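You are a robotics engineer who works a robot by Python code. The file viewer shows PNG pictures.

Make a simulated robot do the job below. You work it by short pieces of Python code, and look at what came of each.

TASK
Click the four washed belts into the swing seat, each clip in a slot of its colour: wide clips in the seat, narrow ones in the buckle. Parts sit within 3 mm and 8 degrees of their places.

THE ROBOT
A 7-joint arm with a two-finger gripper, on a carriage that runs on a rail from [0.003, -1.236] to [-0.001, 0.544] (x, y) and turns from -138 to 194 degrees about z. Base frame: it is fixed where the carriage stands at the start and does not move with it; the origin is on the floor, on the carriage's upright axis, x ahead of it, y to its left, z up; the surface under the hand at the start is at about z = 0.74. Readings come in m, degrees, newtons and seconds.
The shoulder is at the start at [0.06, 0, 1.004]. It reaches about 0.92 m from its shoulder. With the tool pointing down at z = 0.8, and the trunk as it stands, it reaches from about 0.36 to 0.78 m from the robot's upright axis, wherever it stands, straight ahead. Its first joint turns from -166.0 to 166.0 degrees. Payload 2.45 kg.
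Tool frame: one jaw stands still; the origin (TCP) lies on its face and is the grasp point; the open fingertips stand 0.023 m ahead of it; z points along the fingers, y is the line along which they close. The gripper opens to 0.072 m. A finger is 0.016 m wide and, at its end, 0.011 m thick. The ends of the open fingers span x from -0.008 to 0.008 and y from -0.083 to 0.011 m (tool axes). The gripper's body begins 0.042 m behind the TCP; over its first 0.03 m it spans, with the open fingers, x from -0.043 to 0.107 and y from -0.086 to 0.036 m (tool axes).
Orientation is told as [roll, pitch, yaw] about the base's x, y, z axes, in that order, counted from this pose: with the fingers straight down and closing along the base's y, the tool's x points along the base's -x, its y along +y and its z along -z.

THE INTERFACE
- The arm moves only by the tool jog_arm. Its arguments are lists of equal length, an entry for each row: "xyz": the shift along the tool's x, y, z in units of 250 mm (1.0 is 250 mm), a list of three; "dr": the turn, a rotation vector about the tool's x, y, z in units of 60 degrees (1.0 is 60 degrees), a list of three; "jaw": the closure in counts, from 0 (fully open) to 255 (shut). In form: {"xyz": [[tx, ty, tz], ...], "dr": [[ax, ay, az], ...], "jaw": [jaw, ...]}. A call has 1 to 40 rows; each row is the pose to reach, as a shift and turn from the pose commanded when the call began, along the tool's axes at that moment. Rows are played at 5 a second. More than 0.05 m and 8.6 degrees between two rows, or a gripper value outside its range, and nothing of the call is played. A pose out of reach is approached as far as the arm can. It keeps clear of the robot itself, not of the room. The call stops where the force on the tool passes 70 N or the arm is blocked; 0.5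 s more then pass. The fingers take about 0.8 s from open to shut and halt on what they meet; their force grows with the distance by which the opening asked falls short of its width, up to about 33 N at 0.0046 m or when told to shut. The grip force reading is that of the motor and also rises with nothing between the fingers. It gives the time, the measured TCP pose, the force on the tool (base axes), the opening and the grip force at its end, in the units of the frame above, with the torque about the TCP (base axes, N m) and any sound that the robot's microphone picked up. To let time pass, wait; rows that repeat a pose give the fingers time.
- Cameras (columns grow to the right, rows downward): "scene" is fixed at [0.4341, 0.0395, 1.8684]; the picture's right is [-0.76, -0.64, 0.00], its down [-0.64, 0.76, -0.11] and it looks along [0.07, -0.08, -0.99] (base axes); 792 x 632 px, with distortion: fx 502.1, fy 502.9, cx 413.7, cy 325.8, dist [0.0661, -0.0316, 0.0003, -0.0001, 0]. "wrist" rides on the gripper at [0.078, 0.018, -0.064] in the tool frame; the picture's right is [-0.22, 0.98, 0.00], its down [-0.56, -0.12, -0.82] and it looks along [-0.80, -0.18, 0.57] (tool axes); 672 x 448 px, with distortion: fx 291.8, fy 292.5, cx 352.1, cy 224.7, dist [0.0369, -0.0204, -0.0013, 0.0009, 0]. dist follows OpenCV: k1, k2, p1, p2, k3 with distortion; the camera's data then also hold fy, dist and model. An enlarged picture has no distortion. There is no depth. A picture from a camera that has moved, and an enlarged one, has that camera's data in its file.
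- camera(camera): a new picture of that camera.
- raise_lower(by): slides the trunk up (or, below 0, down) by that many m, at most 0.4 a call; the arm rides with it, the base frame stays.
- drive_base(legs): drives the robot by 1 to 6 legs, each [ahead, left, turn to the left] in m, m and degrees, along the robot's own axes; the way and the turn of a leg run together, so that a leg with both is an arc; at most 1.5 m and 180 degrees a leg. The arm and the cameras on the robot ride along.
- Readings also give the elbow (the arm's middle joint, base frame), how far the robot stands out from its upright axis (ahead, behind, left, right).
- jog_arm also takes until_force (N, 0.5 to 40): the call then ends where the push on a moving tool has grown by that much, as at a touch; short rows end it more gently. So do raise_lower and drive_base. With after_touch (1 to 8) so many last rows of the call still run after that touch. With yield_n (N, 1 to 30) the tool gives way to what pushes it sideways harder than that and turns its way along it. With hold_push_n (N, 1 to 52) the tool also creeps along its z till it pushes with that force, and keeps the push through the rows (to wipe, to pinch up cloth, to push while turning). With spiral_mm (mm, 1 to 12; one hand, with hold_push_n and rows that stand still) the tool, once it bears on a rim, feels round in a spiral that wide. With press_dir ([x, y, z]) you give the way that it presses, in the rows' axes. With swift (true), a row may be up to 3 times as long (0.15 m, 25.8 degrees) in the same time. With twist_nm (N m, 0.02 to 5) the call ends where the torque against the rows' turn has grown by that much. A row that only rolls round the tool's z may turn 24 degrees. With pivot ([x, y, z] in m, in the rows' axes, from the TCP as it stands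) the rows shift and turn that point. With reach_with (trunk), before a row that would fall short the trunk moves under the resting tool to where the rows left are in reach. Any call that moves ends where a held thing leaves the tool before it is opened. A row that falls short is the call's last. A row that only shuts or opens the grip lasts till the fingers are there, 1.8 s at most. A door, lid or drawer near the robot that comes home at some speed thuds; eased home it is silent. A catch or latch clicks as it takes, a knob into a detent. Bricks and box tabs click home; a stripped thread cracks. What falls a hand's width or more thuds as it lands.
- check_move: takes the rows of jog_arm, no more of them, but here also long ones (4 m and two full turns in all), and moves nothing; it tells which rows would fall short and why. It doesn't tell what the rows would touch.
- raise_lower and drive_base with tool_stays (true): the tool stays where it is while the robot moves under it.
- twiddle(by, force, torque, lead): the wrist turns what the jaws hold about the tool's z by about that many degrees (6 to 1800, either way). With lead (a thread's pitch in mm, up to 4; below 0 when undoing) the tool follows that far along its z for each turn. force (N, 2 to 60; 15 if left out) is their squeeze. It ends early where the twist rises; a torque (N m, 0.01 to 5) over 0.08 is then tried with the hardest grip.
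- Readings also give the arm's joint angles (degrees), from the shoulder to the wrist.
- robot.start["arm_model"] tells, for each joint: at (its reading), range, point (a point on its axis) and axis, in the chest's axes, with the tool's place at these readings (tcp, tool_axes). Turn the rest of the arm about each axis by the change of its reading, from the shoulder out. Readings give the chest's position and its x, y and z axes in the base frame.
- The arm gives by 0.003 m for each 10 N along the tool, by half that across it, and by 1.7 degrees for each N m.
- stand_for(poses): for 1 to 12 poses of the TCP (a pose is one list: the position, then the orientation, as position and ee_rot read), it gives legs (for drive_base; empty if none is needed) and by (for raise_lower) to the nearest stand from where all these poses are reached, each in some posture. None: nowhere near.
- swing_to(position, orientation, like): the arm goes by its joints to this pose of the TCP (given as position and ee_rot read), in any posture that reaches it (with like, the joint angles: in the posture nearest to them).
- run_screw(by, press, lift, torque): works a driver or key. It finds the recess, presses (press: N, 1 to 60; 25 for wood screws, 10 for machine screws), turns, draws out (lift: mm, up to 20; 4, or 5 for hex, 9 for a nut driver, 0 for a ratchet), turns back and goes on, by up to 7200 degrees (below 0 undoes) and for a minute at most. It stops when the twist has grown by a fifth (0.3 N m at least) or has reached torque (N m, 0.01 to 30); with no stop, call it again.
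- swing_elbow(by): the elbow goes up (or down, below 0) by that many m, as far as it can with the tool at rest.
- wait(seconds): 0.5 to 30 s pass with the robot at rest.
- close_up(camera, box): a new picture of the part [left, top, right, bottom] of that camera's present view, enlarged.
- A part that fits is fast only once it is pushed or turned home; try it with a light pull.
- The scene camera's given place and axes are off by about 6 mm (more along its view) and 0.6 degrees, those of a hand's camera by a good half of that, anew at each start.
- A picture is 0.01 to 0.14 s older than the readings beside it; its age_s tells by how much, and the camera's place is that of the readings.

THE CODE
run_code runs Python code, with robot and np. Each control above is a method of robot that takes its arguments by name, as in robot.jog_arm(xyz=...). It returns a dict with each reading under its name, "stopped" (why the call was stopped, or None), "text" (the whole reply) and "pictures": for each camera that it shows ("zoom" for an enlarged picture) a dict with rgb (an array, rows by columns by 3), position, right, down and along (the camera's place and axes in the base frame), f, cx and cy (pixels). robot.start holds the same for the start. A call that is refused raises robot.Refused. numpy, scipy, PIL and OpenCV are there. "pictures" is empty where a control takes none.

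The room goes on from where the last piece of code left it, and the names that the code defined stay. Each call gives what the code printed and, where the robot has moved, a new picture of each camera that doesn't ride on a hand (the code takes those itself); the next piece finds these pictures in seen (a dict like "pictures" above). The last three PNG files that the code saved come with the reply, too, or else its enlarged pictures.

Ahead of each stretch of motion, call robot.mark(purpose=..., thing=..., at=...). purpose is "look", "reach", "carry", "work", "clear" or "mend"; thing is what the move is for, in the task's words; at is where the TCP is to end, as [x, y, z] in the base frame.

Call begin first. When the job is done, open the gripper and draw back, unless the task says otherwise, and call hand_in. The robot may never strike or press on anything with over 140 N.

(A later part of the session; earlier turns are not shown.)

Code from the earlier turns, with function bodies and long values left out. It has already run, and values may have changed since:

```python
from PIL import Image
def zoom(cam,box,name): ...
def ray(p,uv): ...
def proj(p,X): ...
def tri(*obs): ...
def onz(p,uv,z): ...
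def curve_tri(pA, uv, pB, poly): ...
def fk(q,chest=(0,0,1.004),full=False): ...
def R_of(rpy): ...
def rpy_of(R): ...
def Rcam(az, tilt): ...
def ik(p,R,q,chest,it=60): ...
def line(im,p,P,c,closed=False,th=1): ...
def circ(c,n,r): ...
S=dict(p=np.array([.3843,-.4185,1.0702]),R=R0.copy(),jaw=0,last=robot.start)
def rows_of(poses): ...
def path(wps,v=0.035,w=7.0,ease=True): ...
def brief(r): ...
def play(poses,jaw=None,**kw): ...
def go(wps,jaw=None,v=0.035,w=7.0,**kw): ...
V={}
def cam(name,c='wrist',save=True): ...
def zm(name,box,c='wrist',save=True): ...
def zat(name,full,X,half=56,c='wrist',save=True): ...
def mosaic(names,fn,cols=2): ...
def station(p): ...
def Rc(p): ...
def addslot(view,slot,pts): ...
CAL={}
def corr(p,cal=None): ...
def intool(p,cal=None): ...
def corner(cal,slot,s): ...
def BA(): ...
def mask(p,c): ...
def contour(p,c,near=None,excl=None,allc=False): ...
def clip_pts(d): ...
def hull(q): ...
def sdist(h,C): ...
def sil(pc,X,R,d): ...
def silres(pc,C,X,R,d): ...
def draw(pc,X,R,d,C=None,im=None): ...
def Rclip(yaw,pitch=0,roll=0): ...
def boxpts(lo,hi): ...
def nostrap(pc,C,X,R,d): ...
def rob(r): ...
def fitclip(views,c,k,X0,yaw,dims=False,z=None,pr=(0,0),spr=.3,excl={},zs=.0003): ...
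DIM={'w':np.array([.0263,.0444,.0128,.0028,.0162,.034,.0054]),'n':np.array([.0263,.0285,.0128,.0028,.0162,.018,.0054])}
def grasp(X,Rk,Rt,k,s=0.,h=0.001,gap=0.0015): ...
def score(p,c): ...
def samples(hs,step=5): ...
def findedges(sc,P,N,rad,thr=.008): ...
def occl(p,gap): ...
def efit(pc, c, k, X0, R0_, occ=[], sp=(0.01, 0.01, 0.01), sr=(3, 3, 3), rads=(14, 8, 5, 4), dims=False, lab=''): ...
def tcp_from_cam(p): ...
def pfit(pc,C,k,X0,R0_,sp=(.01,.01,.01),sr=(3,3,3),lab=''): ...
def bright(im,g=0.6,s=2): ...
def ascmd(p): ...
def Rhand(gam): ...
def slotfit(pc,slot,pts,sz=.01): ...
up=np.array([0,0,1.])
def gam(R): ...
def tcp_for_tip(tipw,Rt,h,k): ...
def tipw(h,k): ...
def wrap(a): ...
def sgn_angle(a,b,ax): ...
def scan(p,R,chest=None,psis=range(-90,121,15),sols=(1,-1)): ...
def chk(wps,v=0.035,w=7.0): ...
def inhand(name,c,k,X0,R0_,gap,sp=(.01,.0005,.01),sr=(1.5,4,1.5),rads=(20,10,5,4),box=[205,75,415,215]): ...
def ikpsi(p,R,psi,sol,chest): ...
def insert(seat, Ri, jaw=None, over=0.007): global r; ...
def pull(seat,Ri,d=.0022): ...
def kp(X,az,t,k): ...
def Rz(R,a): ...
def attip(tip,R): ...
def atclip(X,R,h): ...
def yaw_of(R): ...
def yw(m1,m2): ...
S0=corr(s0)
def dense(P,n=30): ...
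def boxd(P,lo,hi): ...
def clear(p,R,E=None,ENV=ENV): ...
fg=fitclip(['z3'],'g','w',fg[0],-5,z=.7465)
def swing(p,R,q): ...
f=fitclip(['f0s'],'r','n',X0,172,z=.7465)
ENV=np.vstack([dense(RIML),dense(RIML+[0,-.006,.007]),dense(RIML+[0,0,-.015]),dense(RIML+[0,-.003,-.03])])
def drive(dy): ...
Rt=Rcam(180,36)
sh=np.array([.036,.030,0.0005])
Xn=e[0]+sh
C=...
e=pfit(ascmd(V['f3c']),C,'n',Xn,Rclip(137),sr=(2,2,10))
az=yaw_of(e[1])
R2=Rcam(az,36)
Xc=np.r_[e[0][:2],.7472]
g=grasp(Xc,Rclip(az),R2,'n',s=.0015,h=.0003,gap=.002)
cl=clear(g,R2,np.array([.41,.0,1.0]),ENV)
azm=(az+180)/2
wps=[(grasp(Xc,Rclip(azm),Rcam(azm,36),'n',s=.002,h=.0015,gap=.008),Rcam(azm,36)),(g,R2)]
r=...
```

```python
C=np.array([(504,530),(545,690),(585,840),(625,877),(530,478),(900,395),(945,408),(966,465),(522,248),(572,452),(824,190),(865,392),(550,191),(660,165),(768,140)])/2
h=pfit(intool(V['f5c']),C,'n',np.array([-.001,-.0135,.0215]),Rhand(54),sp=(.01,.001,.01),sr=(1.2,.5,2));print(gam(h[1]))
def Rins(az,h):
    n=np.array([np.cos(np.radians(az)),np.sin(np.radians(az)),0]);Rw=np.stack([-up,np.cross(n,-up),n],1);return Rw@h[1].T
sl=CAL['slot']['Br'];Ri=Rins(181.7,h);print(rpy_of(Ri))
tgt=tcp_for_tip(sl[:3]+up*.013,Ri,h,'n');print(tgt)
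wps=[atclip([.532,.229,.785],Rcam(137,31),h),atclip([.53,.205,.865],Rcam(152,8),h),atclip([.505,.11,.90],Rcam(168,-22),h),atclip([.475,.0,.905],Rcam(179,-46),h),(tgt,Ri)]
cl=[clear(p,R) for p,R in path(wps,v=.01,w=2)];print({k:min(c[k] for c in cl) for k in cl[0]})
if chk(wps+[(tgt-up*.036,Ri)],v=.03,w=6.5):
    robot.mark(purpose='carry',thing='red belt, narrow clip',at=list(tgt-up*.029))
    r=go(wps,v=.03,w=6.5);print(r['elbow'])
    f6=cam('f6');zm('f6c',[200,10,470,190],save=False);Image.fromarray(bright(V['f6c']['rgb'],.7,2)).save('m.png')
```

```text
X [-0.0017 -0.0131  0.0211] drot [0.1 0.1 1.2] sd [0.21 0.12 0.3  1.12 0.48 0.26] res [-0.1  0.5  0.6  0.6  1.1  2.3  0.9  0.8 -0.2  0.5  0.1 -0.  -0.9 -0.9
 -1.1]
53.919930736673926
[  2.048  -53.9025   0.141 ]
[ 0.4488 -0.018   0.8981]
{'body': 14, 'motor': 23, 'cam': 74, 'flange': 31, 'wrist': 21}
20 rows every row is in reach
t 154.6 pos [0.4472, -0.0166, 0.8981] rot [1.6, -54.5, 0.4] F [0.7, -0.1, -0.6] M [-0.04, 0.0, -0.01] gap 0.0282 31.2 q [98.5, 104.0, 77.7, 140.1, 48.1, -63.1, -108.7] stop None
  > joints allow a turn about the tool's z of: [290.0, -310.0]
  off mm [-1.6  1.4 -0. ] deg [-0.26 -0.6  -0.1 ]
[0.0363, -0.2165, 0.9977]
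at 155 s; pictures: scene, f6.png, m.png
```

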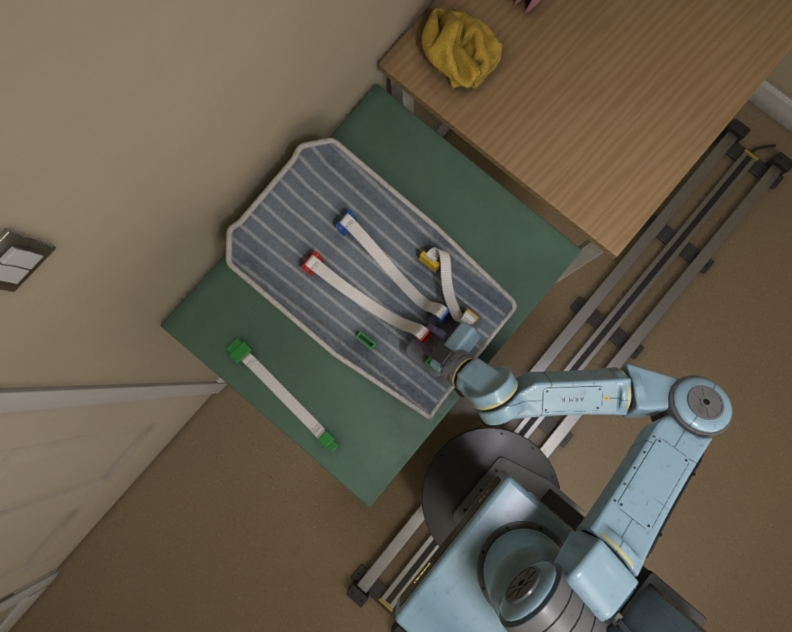

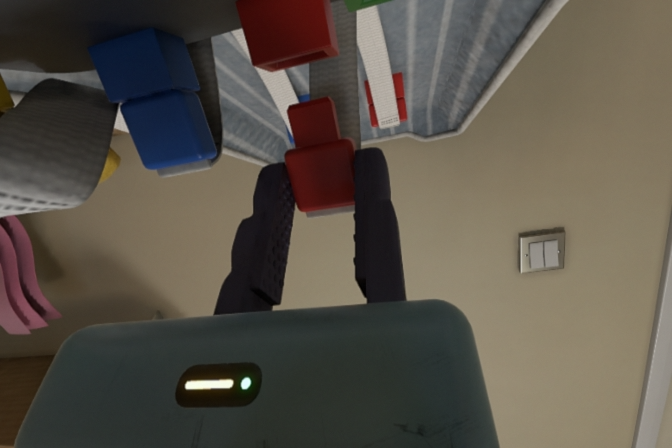

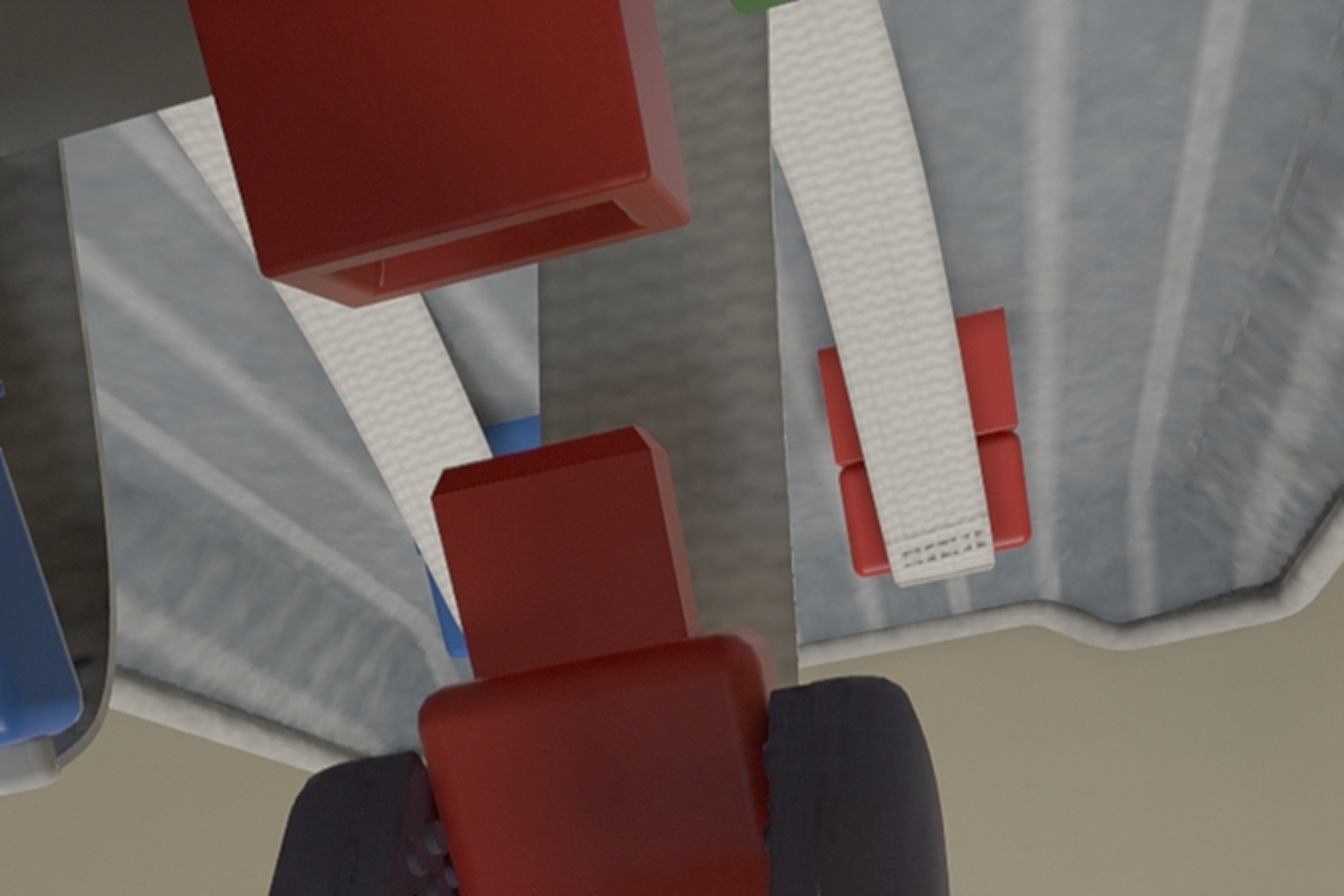

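```python
pts=[np.array(x)/2 for x in[(693,222),(354,309),(262,276),(651,177)]]
sb=slotfit(ascmd(V['f6c']),'Br',pts);addslot('f6c','Br',pts)
C=np.array([(434,512),(472,668),(668,470),(699,625),(456,466),(545,446),(625,428),(445,687),(730,631),(762,640),(419,725),(778,680)])/2
h2=pfit(intool(V['f6c']),C,'n',h[0],h[1],sp=(.0005,.0005,.0005),sr=(.5,.5,2))
d=tipw(h2,'n')-sb[:3];print('tip - slot',d*1e3)
if np.linalg.norm(d[:2])<.004:
    h=h2;Ri=Rins(181.7,h)
    seat=tcp_for_tip(sb[:3]-up*.0162,Ri,h,'n')
    robot.mark(purpose='work',thing='red belt, narrow clip',at=list(seat))
    ok=insert(seat,Ri);print(ok)
    if ok and not r['stopped']: r=pull(seat,Ri)
    zm('f7c',[200,50,440,210],save=False);Image.fromarray(bright(V['f7c']['rgb'],.7,1)).save('m.png')
    zat('g0s',S0,fg[0],66,'scene')
```

```text
Br [ 0.4646 -0.0302  0.8438  0.029 ] res [-0.3  0.4 -0.4  1.   0.8  0.6 -0.2 -1.8]
 X [-0.0019 -0.0131  0.0213] drot [-0.   0.1 -0.4] sd [0.23 0.15 0.34 0.5  0.49 0.39] res [-0.1  0.  -0.8 -0.5 -0.2 -0.3 -0.4  1.2 -0.1 -0.  -0.6  0.8]
tip - slot [ 2.9522  0.0768 13.6282]
t 157.4 pos [0.4447, -0.0176, 0.8741] rot [1.0, -54.0, 0.7] F [-0.7, 0.4, 1.0] M [-0.03, -0.01, 0.0] gap 0.0282 31.0 q [98.2, 102.3, 72.0, 139.2, 41.0, -59.8, -105.1] stop None
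  > joints allow a turn about the tool's z of: [290.0, -320.0]
  off mm [-1.2  0.2 -0.1] deg [-0.21 -0.17 -0.28]
t 159.7 pos [0.4443, -0.0157, 0.8686] rot [0.0, -55.0, 1.6] F [1.9, -3.1, 20.0] M [-0.22, -0.17, -0.01] gap 0.0282 31.0 q [98.3, 102.7, 70.6, 138.9, 38.0, -59.0, -104.7] stop None
  > joints allow a turn about the tool's z of: [290.0, -320.0]
  > heard: snap
  off mm [-1.6  2.1  7.4] deg [-0.77 -1.18 -0.2 ]
  resync
True
t 160.4 pos [0.4445, -0.0158, 0.8689] rot [0.5, -54.3, 1.1] F [-2.2, -4.0, -5.5] M [-0.19, -0.12, 0.06] gap 0.0282 30.9 q [98.0, 101.9, 70.6, 139.0, 38.7, -59.0, -104.0] stop None
  > joints allow a turn about the tool's z of: [290.0, -320.0]
  off mm [-1.4  2.  -1.5] deg [-0.5  -0.47 -0.29]
at 160 s; pictures: scene, m.png, g0s.png
```

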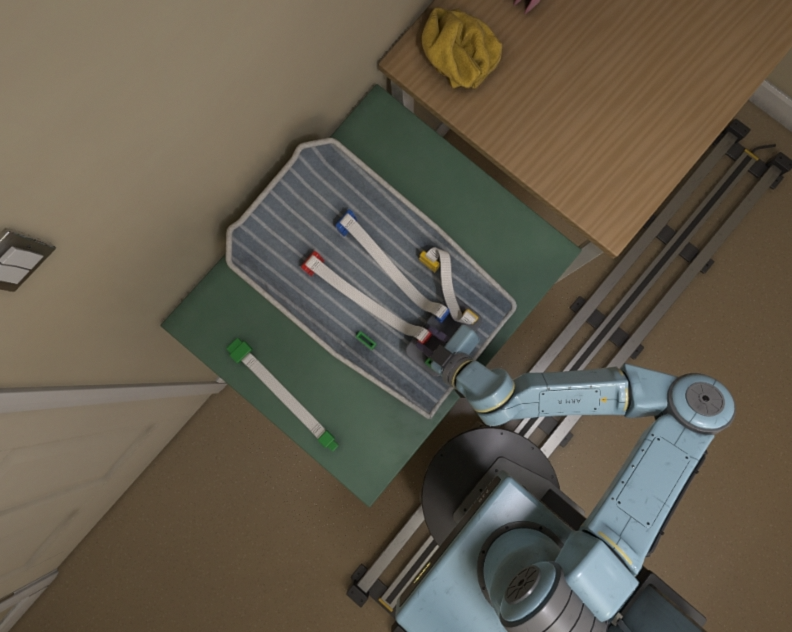

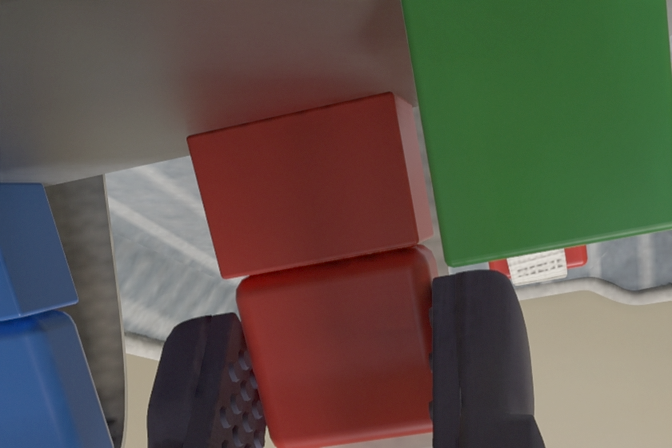

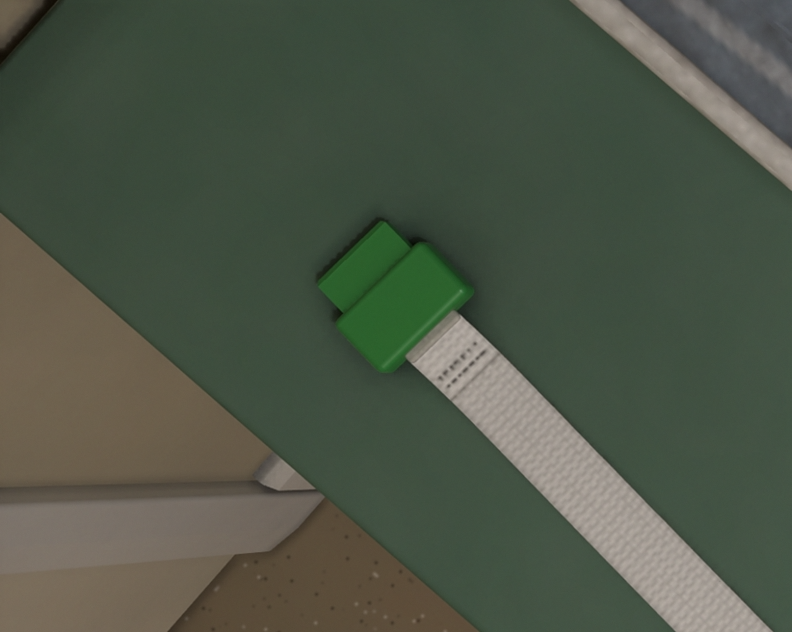

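```python
fg=fitclip(['g0s'],'g','w',fg[0],-4,z=.7465)
Rt=Rcam(yaw_of(fg[1]),52);g=grasp(fg[0]+[-.003,-.001,.001],fg[1],Rt,'w',s=.002,h=.001,gap=.002);pre=g-.03*Rt[:,2]+up*.012+.001*Rt[:,1]
tip0=seat+.023*Ri[:,2]
wps=[attip(tip0+[0,.002,.018],Rcam(181.6,-50)),attip(tip0+[.003,.005,.085],Rcam(181.6,-42))]
if chk(wps):
    robot.mark(purpose='clear',thing='red belt, narrow clip',at=list(wps[1][0]))
    r=play([(seat,Ri)]*2,jaw=122)
    r=go(wps)
    ch=S['last']['chest position'];q0=np.array(S['last']['joint angles']);mid=np.array([.675,.235,.90])
    q1,E=ikpsi(mid,Rt,62,-1,ch);print(q0,q1,E);low=1
    for s in np.linspace(0,1,11):
        pp,RR,pts,axs=fk(q0+(q1-q0)*s,np.array(ch),True);c_=clear(pp,RR,pts[3]);B=boxpts((-.044,-.086,-.042),(.018,.03,.023))@RR.T+pp
        print(round(s,1),pp.round(3),(pp+RR@[.107,.018,-.06]).round(3),c_);low=min(low,min(c_.values())/1e3)
```

```text
g w X [0.7621 0.2522 0.7465] ypr [-4.9  0.  -0. ] d  off [[-0.0, 0.0, -0.5]]
5 rows every row is in reach
t 160.9 pos [0.4458, -0.0152, 0.8678] rot [1.1, -53.9, 0.8] F [0.5, 0.8, 0.0] M [-0.02, 0.02, -0.07] gap 0.0381 0.1 q [97.7, 101.7, 70.6, 139.0, 39.2, -59.0, -103.7] stop None
  > joints allow a turn about the tool's z of: [290.0, -320.0]
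  off mm [-0.1  2.6 -0.4] deg [-0.15 -0.07 -0.1 ]
t 162.4 pos [0.4512, -0.0099, 0.9565] rot [0.0, -42.4, 1.3] F [0.4, -0.8, -0.4] M [0.02, -0.01, 0.05] gap 0.0381 0.1 q [90.7, 79.7, 80.1, 140.1, 65.7, -60.0, -98.0] stop None
  > joints allow a turn about the tool's z of: [280.0, -320.0]
  off mm [-0.9  2.6 -0.2] deg [ 0.01 -0.4  -0.3 ]
[ 90.7  79.7  80.1 140.1  65.7 -60.  -98. ] [ 32.8284  78.1278  62.3066 109.7254  54.0053 -74.7631 129.2947] [ 0.4145 -0.0119  1.1716]
0.0 [ 0.451 -0.011  0.957] [0.331 0.004 0.929] {'body': 177, 'motor': 192, 'cam': 131, 'flange': 192, 'wrist': 243, 'fore': 247}
0.1 [0.479 0.002 0.949] [0.367 0.052 0.929] {'body': 167, 'motor': 181, 'cam': 114, 'flange': 177, 'wrist': 229, 'fore': 233}
0.2 [0.506 0.018 0.94 ] [0.41  0.096 0.935] {'body': 157, 'motor': 170, 'cam': 105, 'flange': 162, 'wrist': 214, 'fore': 218}
0.3 [0.532 0.036 0.932] [0.459 0.135 0.945] {'body': 131, 'motor': 148, 'cam': 110, 'flange': 146, 'wrist': 200, 'fore': 204}
0.4 [0.557 0.057 0.925] [0.51  0.166 0.958] {'body': 90, 'motor': 120, 'cam': 123, 'flange': 130, 'wrist': 185, 'fore': 189}
0.5 [0.581 0.08  0.918] [0.559 0.189 0.974] {'body': 64, 'motor': 97, 'cam': 131, 'flange': 116, 'wrist': 172, 'fore': 176}
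0.6 [0.604 0.106 0.912] [0.604 0.203 0.989] {'body': 56, 'motor': 82, 'cam': 134, 'flange': 105, 'wrist': 162, 'fore': 166}
0.7 [0.625 0.135 0.907] [0.642 0.211 1.004] {'body': 78, 'motor': 66, 'cam': 140, 'flange': 97, 'wrist': 155, 'fore': 159}
0.8 [0.644 0.166 0.903] [0.669 0.213 1.015] {'body': 87, 'motor': 73, 'cam': 143, 'flange': 95, 'wrist': 154, 'fore': 158}
0.9 [0.66  0.199 0.901] [0.686 0.214 1.022] {'body': 89, 'motor': 81, 'cam': 143, 'flange': 104, 'wrist': 159, 'fore': 163}
1.0 [0.675 0.235 0.9  ] [0.692 0.215 1.021] {'body': 109, 'motor': 112, 'cam': 143, 'flange': 123, 'wrist': 170, 'fore': 174}
at 162 s; pictures: scene
```

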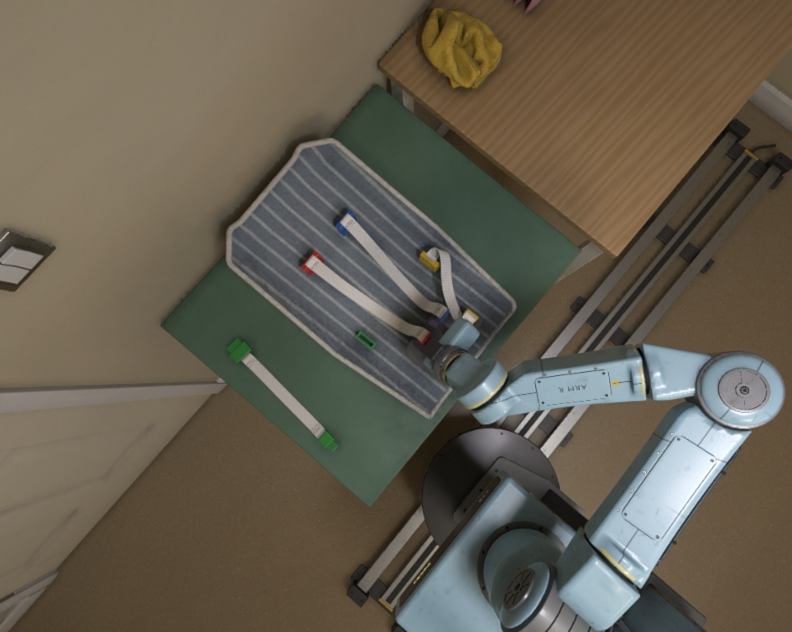

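```python
wps=[([.57,.11,.965],Rz(Rcam(178,-45),90)),([.68,.238,.875],Rcam(yaw_of(fg[1])+6,51)),(pre,Rt)]
hh=(np.array([-.003,-.021,.021]),Rhand(38));sl=CAL['slot']['Sg'];Ri=Rcam(-88.4,-38);tgt=tcp_for_tip(sl[:3]+up*.010,Ri,hh,'w')
def gw(h,tgt): return [atclip([.745,.252,.775],Rcam(-5,51),h),atclip([.69,.245,.835],Rcam(-14,44),h),atclip([.612,.18,.885],Rcam(-48,14),h),atclip([.577,.115,.882],Rcam(-75,-16),h),atclip([.563,.06,.862],Rcam(-87,-34),h),(tgt,Ri)]
chk(wps+[(g,Rt)]+gw(hh,tgt)+[(tgt-up*.033,Ri)])
if chk(wps):
    robot.mark(purpose='reach',thing='green belt, wide clip',at=list(g))
    ps=path(wps);r=play(ps,jaw=[122]*(len(ps)-10)+[57]*10);print(r['elbow'])
    g1=cam('g1');zat('g1c',ascmd(g1),fg[0]+[.004,0,0],105,save=False);Image.fromarray(bright(V['g1c']['rgb'],.7,2)).save('m.png')
```

```text
52 rows every row is in reach
31 rows every row is in reach
t 169.1 pos [0.7155, 0.2292, 0.7925] rot [0.0, 52.0, 174.7] F [-1.2, -0.4, -0.2] M [-0.02, -0.01, -0.01] gap 0.0563 0.1 q [35.1, 103.6, 73.5, 94.5, 41.2, -75.5, 110.3] stop None
  > joints allow a turn about the tool's z of: [70.0, -360.0]
  off mm [-1.8 -0.3 -0.6] deg [ 0.    0.   -0.45]
[0.3996, -0.0175, 0.9987]
at 169 s; pictures: scene, g1.png, m.png
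```

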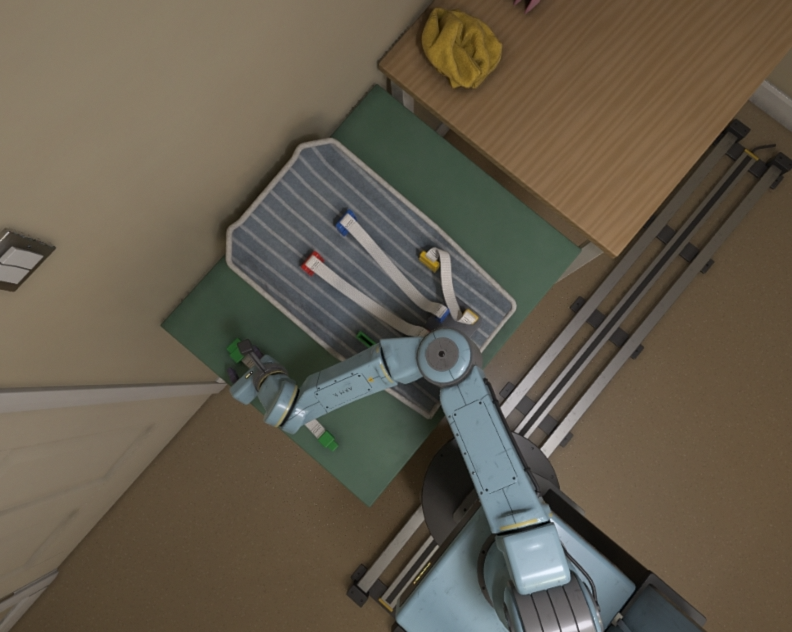

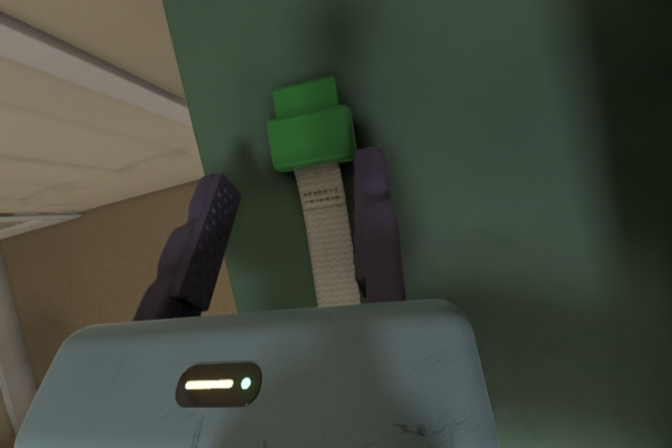

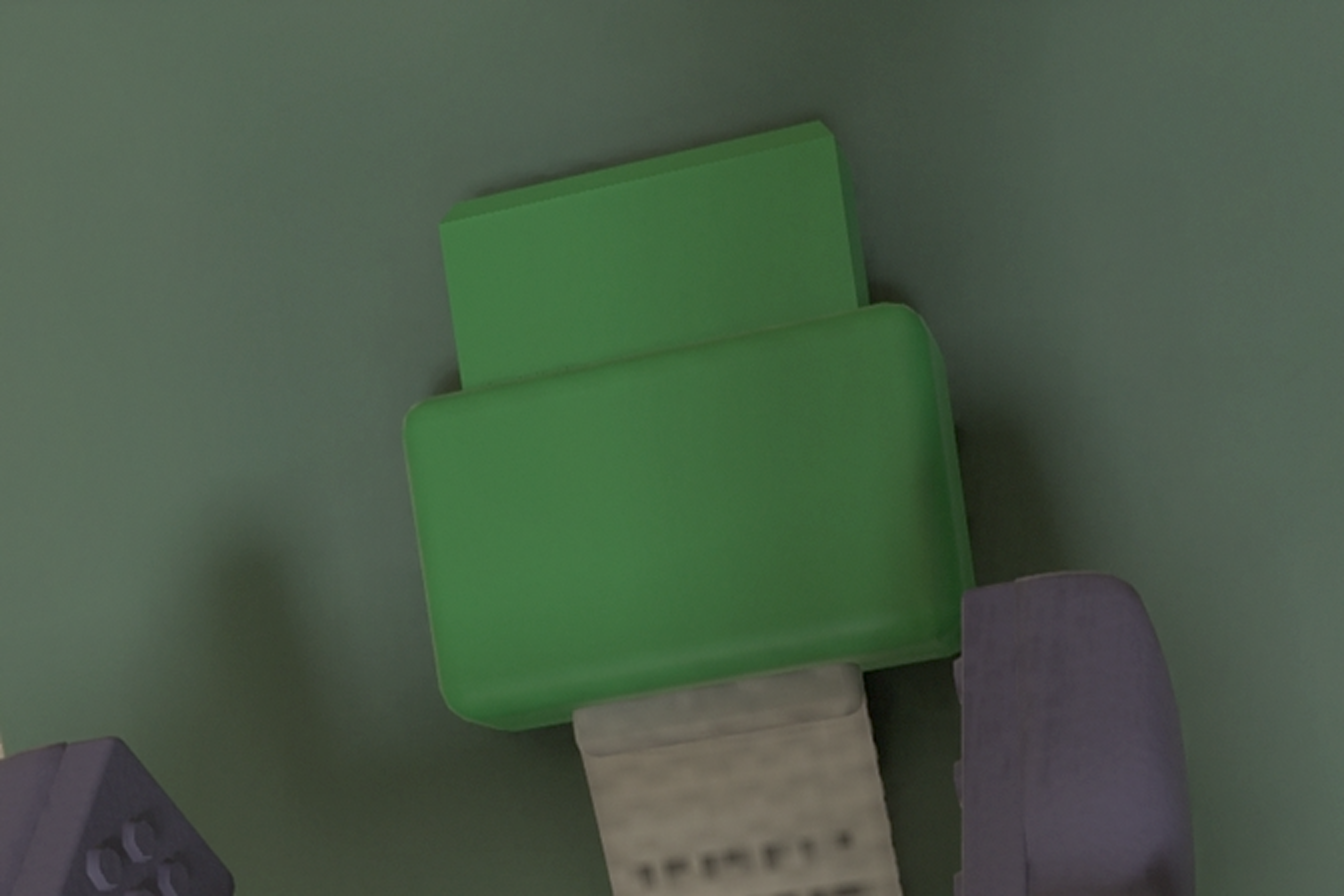

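```python
C=np.array([(403,440),(422,565),(440,685),(465,719),(515,731),(555,724),(885,666),(935,659),(974,575),(960,470),(945,365),(430,397),(880,302),(441,240),(461,378),(851,175),(869,295),(470,201),(635,163),(805,124)])/2
e=pfit(ascmd(V['g1c']),C,'w',fg[0],fg[1],sr=(.3,.3,3));print(yaw_of(e[1]))
Rt=Rcam(yaw_of(e[1]),52);g=grasp(e[0],e[1],Rt,'w',s=.001,h=.0006,gap=.0015);print(g)
r=go([(g,Rt)],v=.01,until_force=4);print(r['elbow'])
if not r['stopped']:
    r=play([(S['p'],S['R'])],jaw=135)
zm('g2c',[195,80,405,220],save=False);Image.fromarray(bright(V['g2c']['rgb'],.6,2)).save('m.png')
```

```text
X [0.7588 0.2517 0.7471] drot [0.  0.1 0.4] sd [0.12 0.11 0.34 0.29 0.28 0.2 ] res [-0.2 -0.2 -0.2  0.1  0.3  0.3  0.3  1.2  0.   0.3  0.2  1.8  1.6 -0.4
 -0.1 -1.  -0.5 -0.3 -0.5 -0.7]
355.5814313171595
[0.7399 0.2294 0.7618]
t 171.2 pos [0.74, 0.2299, 0.7615] rot [0.0, 51.9, 175.3] F [0.5, -0.6, 0.7] M [0.01, -0.01, -0.02] gap 0.0563 0.1 q [31.4, 103.1, 69.0, 86.1, 38.0, -66.9, 110.7] stop None
  > joints allow a turn about the tool's z of: [80.0, -360.0]
  off mm [ 0.1  0.5 -0.3] deg [ 0.01  0.1  -0.28]
[0.4116, 0.005, 0.9985]
t 172.0 pos [0.7401, 0.23, 0.7616] rot [0.0, 51.9, 175.3] F [0.4, 0.6, 0.7] M [-0.01, 0.01, 0.01] gap 0.0435 32.3 q [31.4, 103.1, 69.0, 86.1, 38.1, -66.8, 110.7] stop None
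  > mean force: [0.23, -0.32, 0.16]
  > joints allow a turn about the tool's z of: [80.0, -360.0]
  off mm [ 0.2  0.6 -0.2] deg [ 0.01  0.1  -0.28]
at 172 s; pictures: scene, m.png
```

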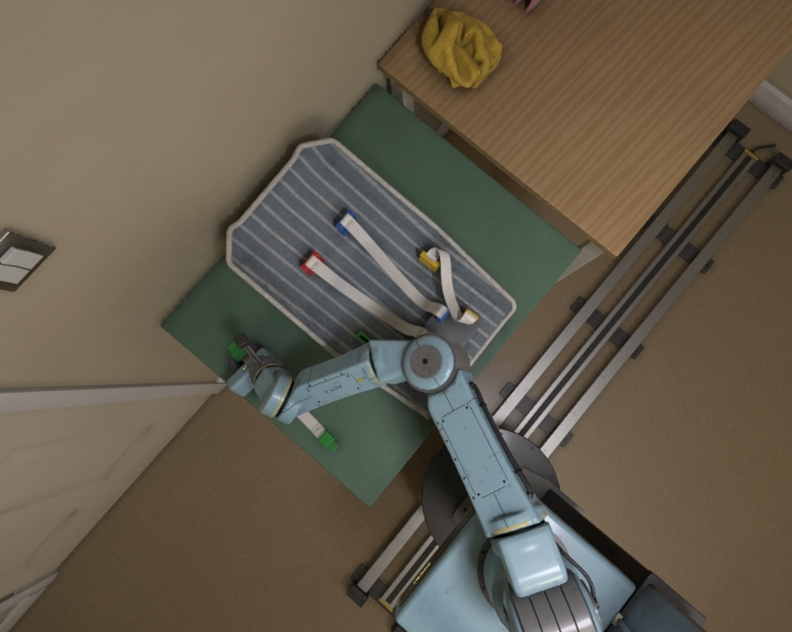

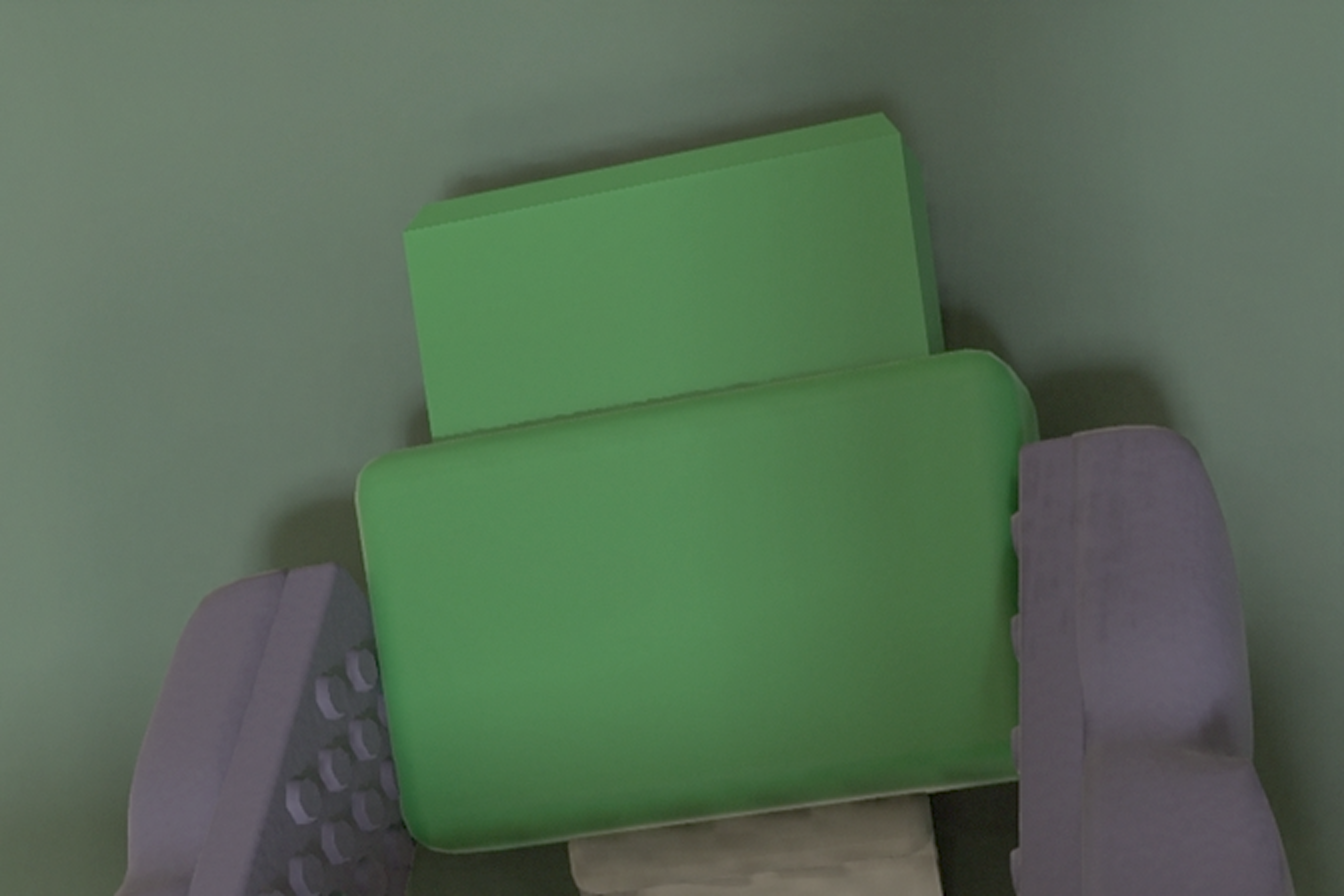

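```python
C=np.array([(356,505),(380,660),(402,810),(450,853),(530,846),(975,786),(395,450),(965,348),(1015,370),(1039,430),(405,248),(432,430),(920,180),(944,340),(445,199),(650,157),(865,114)])/2
h=pfit(intool(V['g2c']),C,'w',np.array([-.0012,-.0213,.022]),Rhand(38),sp=(.01,.0005,.01),sr=(1,1,1));print(gam(h[1]))
h=(h[0],Rhand(38));tgt=tcp_for_tip(sl[:3]+up*.010+[-.0015,-.001,0],Ri,h,'w')
def cloud(lo,hi,n=5): return np.stack(np.meshgrid(*[np.linspace(a,b,n) for a,b in zip(lo,hi)]),-1).reshape(-1,3)
ENV2=np.vstack([ENV,cloud((.396,-.135,.824),(.486,.016,.824),12)]+[cloud(CAL['slot'][n][:3]-d,CAL['slot'][n][:3]+d+up*.032) for n,d in[('Br',np.array([.008,.014,0])),('Bb',np.array([.008,.014,0])),('By',np.array([.014,.008,0]))]])
wps=gw(h,tgt)
cl=[clear(p,R,None,ENV2) for p,R in path(wps+[(tgt-up*.027,Ri)],v=.01,w=2)];print({k:min(c[k] for c in cl) for k in cl[0]})
if min(min(c.values()) for c in cl)>10 and chk(wps+[(tgt-up*.034,Ri)],v=.03,w=6.5):
    robot.mark(purpose='carry',thing='green belt, wide clip',at=list(tgt-up*.026))
    r=go(wps,v=.03,w=6.5);print(r['elbow'],clear(tgt-up*.027,Ri,np.array(r['elbow'])-up*.015,ENV2))
    g3=cam('g3');zm('g3c',[190,10,460,190],save=False);Image.fromarray(bright(V['g3c']['rgb'],.6,2)).save('m.png')
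```

```text
X [-0.001  -0.0208  0.0217] drot [0.2 0.1 0. ] sd [0.18 0.1  0.22 0.65 0.48 0.2 ] res [-0.  -0.7 -0.6  0.6  0.6  1.9  1.6  0.4  1.   0.1 -0.4 -0.7 -2.1 -0.8
  0.7  0.3 -0.5]
37.93142388539389
{'body': 33, 'motor': 48, 'cam': 18, 'flange': 28, 'wrist': 55}
25 rows every row is in reach
t 177.0 pos [0.5382, 0.0375, 0.8505] rot [-0.3, -37.9, 91.8] F [0.2, 0.0, 1.1] M [0.01, 0.0, -0.04] gap 0.0435 32.4 q [69.7, 103.0, 87.3, 94.8, 138.2, -88.2, 134.1] stop None
  > joints allow a turn about the tool's z of: [70.0, -320.0]
  off mm [-0.7  1.1  0.8] deg [-0.09 -0.24  0.02]
[0.2329, -0.1789, 1.0096] {'body': 33, 'motor': 48, 'cam': 18, 'flange': 28, 'wrist': 55, 'fore': 43}
at 177 s; pictures: scene, g3.png, m.png
```

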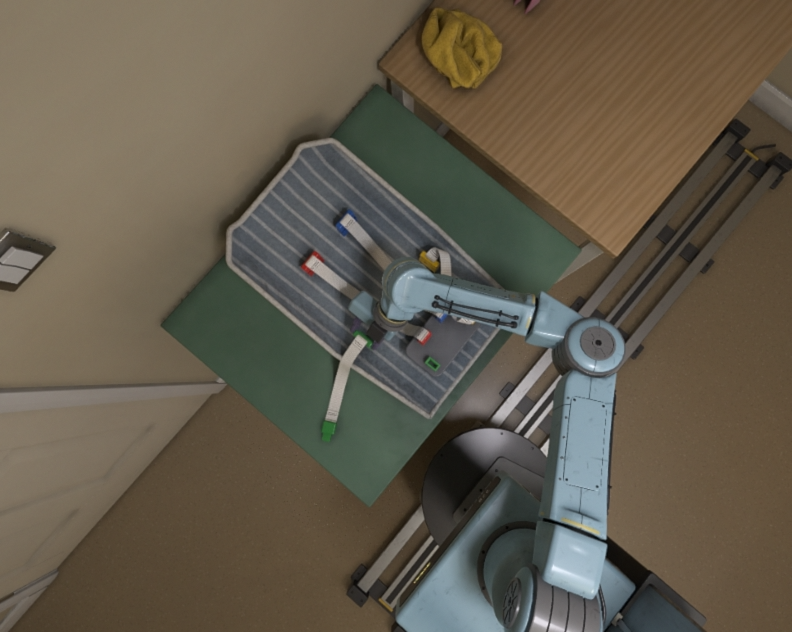

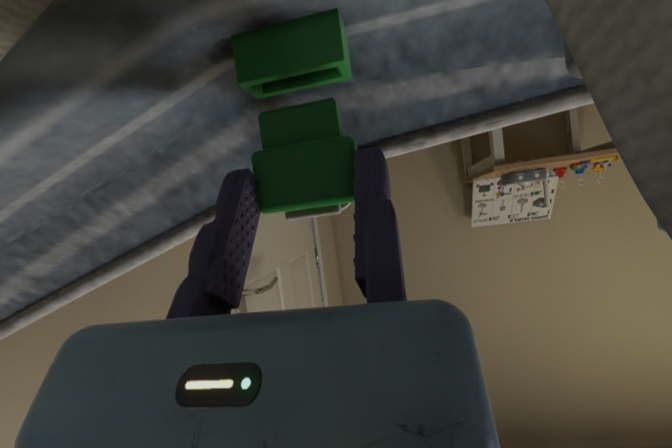

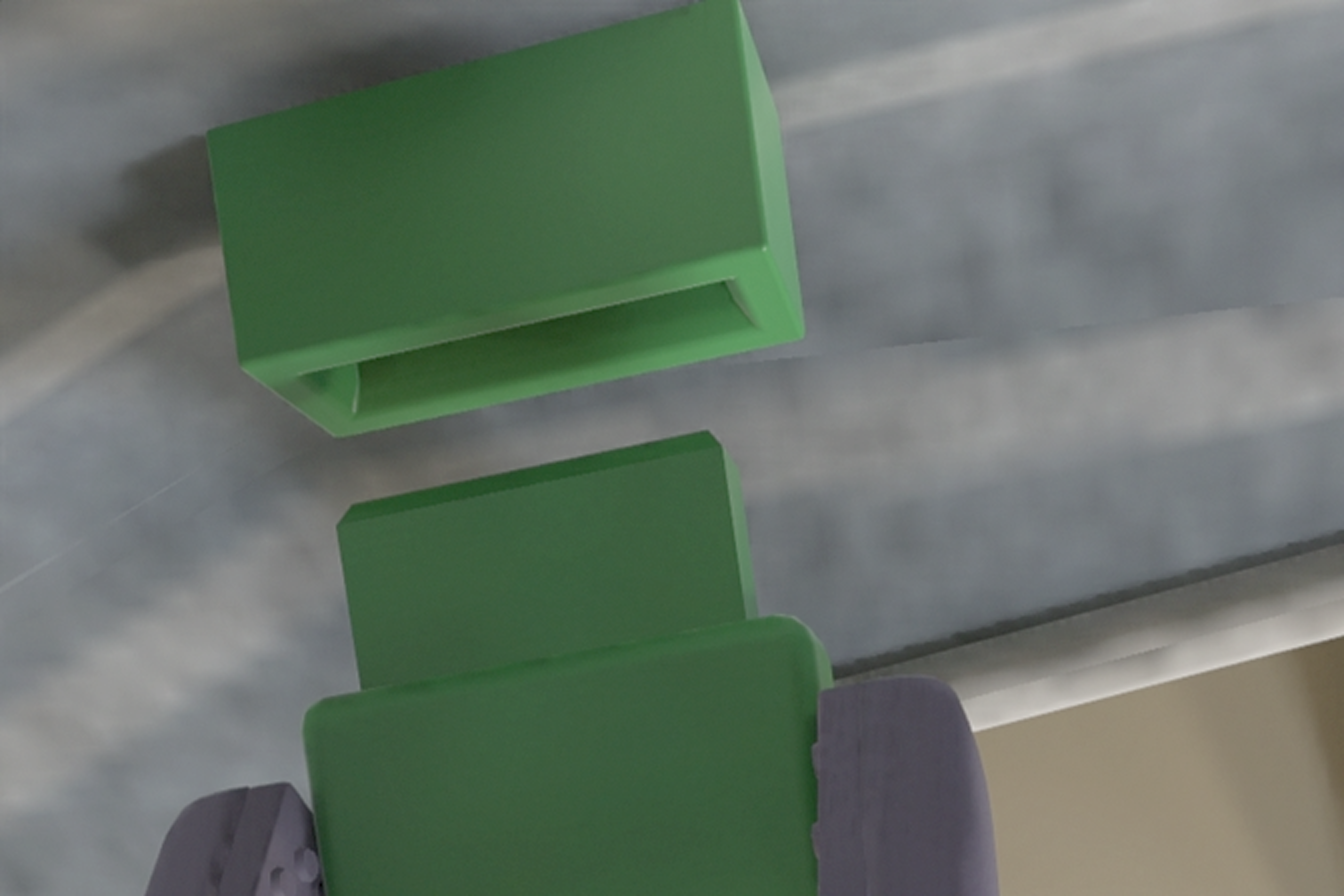

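```python
pts=[np.array(x)/2 for x in[(335,439),(240,367),(766,246),(806,337)]]
sb=slotfit(ascmd(V['g3c']),'Sg',pts);addslot('g3c','Sg',pts)
C=np.array([(338,542),(359,678),(740,485),(757,607),(370,501),(530,468),(695,432),(330,698),(775,615),(812,632),(303,740),(315,840),(832,675)])/2
print('clip outline px',(silres(intool(V['g3c']),C,h[0],h[1],DIM['w'])-.5).round(1))
d=tipw(h,'w')-sb[:3];print('tip - slot',d*1e3)
if np.linalg.norm(d[:2])<.004:
    seat=tcp_for_tip(sb[:3]-up*.0162,Ri,h,'w')
    robot.mark(purpose='work',thing='green belt, wide clip',at=list(seat))
    ok=insert(seat,Ri);print(ok)
    if ok and not r['stopped']: r=pull(seat,Ri,.0026)
    zm('g4c',[200,50,440,210],save=False);Image.fromarray(bright(V['g4c']['rgb'],.6,1)).save('m.png')
    zm('g4s',[270,360,402,465],'scene')
```

```text
Sg [0.5583 0.0515 0.7937 0.0253] res [ 0.6 -0.2 -0.5  0.4  0.7  0.  -0.8 -0.3]
clip outline px [ 1.   0.3 -2.1 -1.8 -0.7 -1.  -0.3 -0.5 -0.1 -0.5 -0.4  0.9 -0.5]
tip - slot [ 0.9183 -0.4039 10.079 ]
t 179.2 pos [0.5372, 0.0381, 0.8286] rot [-0.1, -37.8, 91.6] F [-2.8, -0.9, 1.4] M [-0.05, 0.06, 0.03] gap 0.0435 32.6 q [69.5, 104.4, 85.7, 93.8, 136.5, -87.1, 132.5] stop None
  > joints allow a turn about the tool's z of: [70.0, -310.0]
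  off mm [-0.8  1.3 -0.8] deg [-0.2  -0.08 -0.06]
t 181.3 pos [0.5377, 0.0369, 0.8242] rot [-0.2, -38.5, 91.6] F [-5.7, -2.5, 20.5] M [0.29, 0.15, 0.04] gap 0.0435 32.3 q [69.4, 103.6, 83.6, 92.9, 137.7, -84.6, 129.5] stop None
  > joints allow a turn about the tool's z of: [70.0, -310.0]
  > heard: snap
  off mm [-0.3  0.1  7.8] deg [ 0.5  -0.14 -0.12]
  resync
True
t 182.0 pos [0.5379, 0.0369, 0.8243] rot [0.0, -38.2, 91.7] F [-4.8, -3.9, -3.8] M [0.3, 0.12, 0.12] gap 0.0435 33.3 q [69.4, 103.1, 83.3, 93.2, 137.7, -84.4, 129.7] stop None
  > joints allow a turn about the tool's z of: [70.0, -310.0]
  off mm [-0.1  0.1 -1.7] deg [0.2  0.01 0.1 ]
at 182 s; pictures: scene, m.png, g4s.png
```

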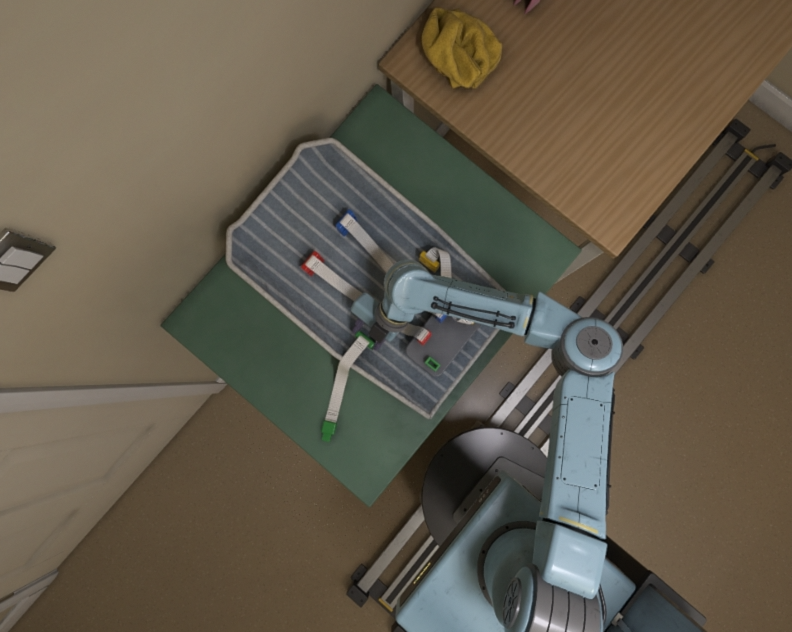

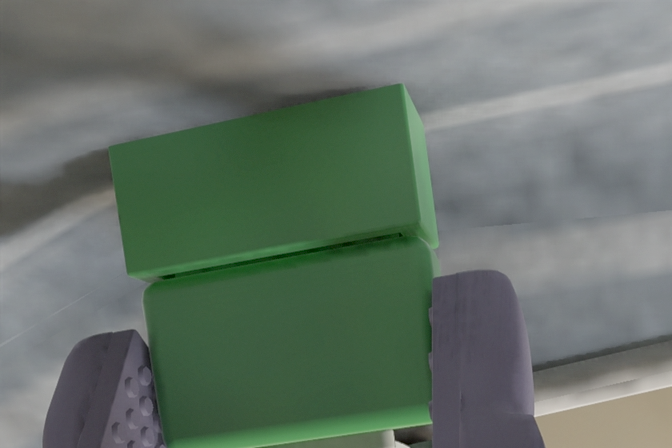

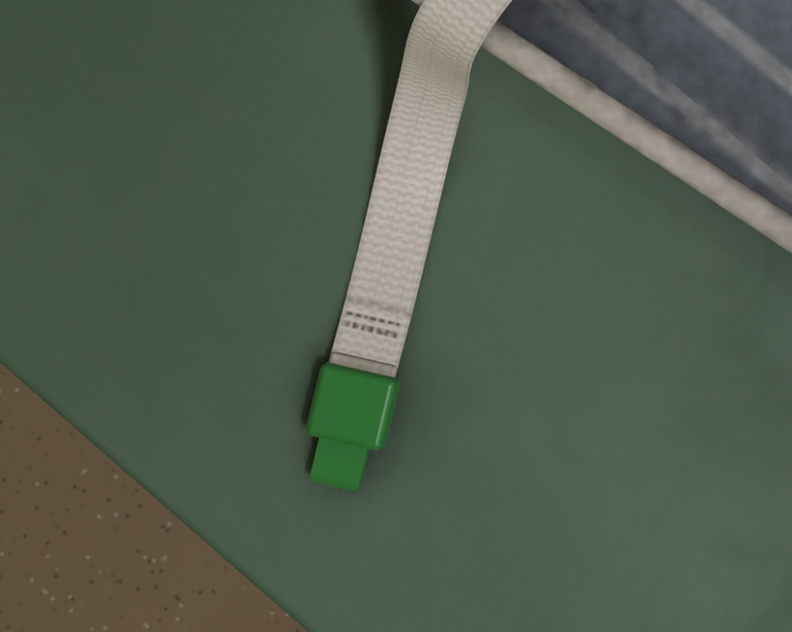

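```python
f=fitclip(['g4s'],'g','n',onz(corr(V['g4s']),(353,406),.7465),119,z=.7465)
Rt=Rcam(yaw_of(f[1]),38);g=grasp(f[0]+[-.0025,-.0005,.001],f[1],Rt,'n',s=.0015,h=.0004,gap=.002);pre=g-.018*Rt[:,2]+up*.014+.002*Rt[:,1]
print(clear(g,Rt,np.array([.38,-.04,.98]),ENV2))
p1=seat+[-.0005,-.0005,.0008];tip0=p1+.023*Ri[:,2]
wps=[attip(tip0+[-.002,-.004,.018],Rcam(-88.4,-37)),attip(tip0+[-.001,0,.075],Rcam(-82,-29)),([.55,.14,.935],Rcam(10,0)),([.54,.225,.87],Rcam(105,28)),(pre,Rt)]
hh=(np.array([-.0017,-.0131,.022]),Rhand(52));sl=CAL['slot']['Bg'];Rn=Rcam(91.7,-52)
def gn(h,tgt,Rn): return [atclip(f[0]+[.001,-.002,.04],Rcam(118,32),h),atclip([.503,.215,.865],Rcam(110,6),h),atclip([.475,.125,.895],Rcam(100,-24),h),atclip([.432,.028,.903],Rcam(93,-46),h),(tgt,Rn)]
tgt=tcp_for_tip(sl[:3]+up*.012,Rn,hh,'n')
chk(wps+[(g,Rt)]+gn(hh,tgt,Rn)+[(tgt-up*.035,Rn)])
cl=[clear(p,R,None,ENV2) for p,R in path(wps+[(g,Rt)]+gn(hh,tgt,Rn)+[(tgt-up*.029,Rn)],v=.01,w=2)];print({k:min(c[k] for c in cl) for k in cl[0]})
if chk(wps):
    robot.mark(purpose='clear',thing='green belt, wide clip',at=list(wps[1][0]))
    r=play([(p1,Ri)]*2,jaw=65)
    ps=path(wps);k=4
    r=play(ps[:k])
    robot.mark(purpose='reach',thing='green belt, narrow clip',at=list(g))
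    r=play(ps[k:],jaw=110);print(r['elbow'])
    h1_=cam('h1');zat('h1c',ascmd(h1_),f[0]+.006*f[1][:,0],105,save=False);Image.fromarray(bright(V['h1c']['rgb'],.6,2)).save('m.png')
```

```text
g n X [0.5031 0.2506 0.7465] ypr [117.1   0.   -0. ] d  off [[-0.0, -0.0, -0.1]]
{'body': 44, 'motor': 38, 'cam': 141, 'flange': 32, 'wrist': 26, 'fore': 30}
50 rows would fall short: row 25, 26, 27, 28, 29, 30, 31, 32, 33, 34, 35, 36, 37, 38, 39, 40 (row 25: joint 5, 7 at its end (1 is at the shoulder); short by 0.006 m and 103.0 degrees; another posture of the arm reaches the last pose; with reach_with the robot looks for a place from which the rows are in reach)
{'body': 33, 'motor': 30, 'cam': 15, 'flange': 29, 'wrist': 28}
35 rows would fall short: row 30, 31, 32, 33, 34, 35 (row 30: joint 5, 7 at its end (1 is at the shoulder); short by 0.003 m and 111.0 degrees; another posture of the arm reaches the last pose; with reach_with the robot looks for a place from which the rows are in reach)
at 182 s; pictures: scene
```

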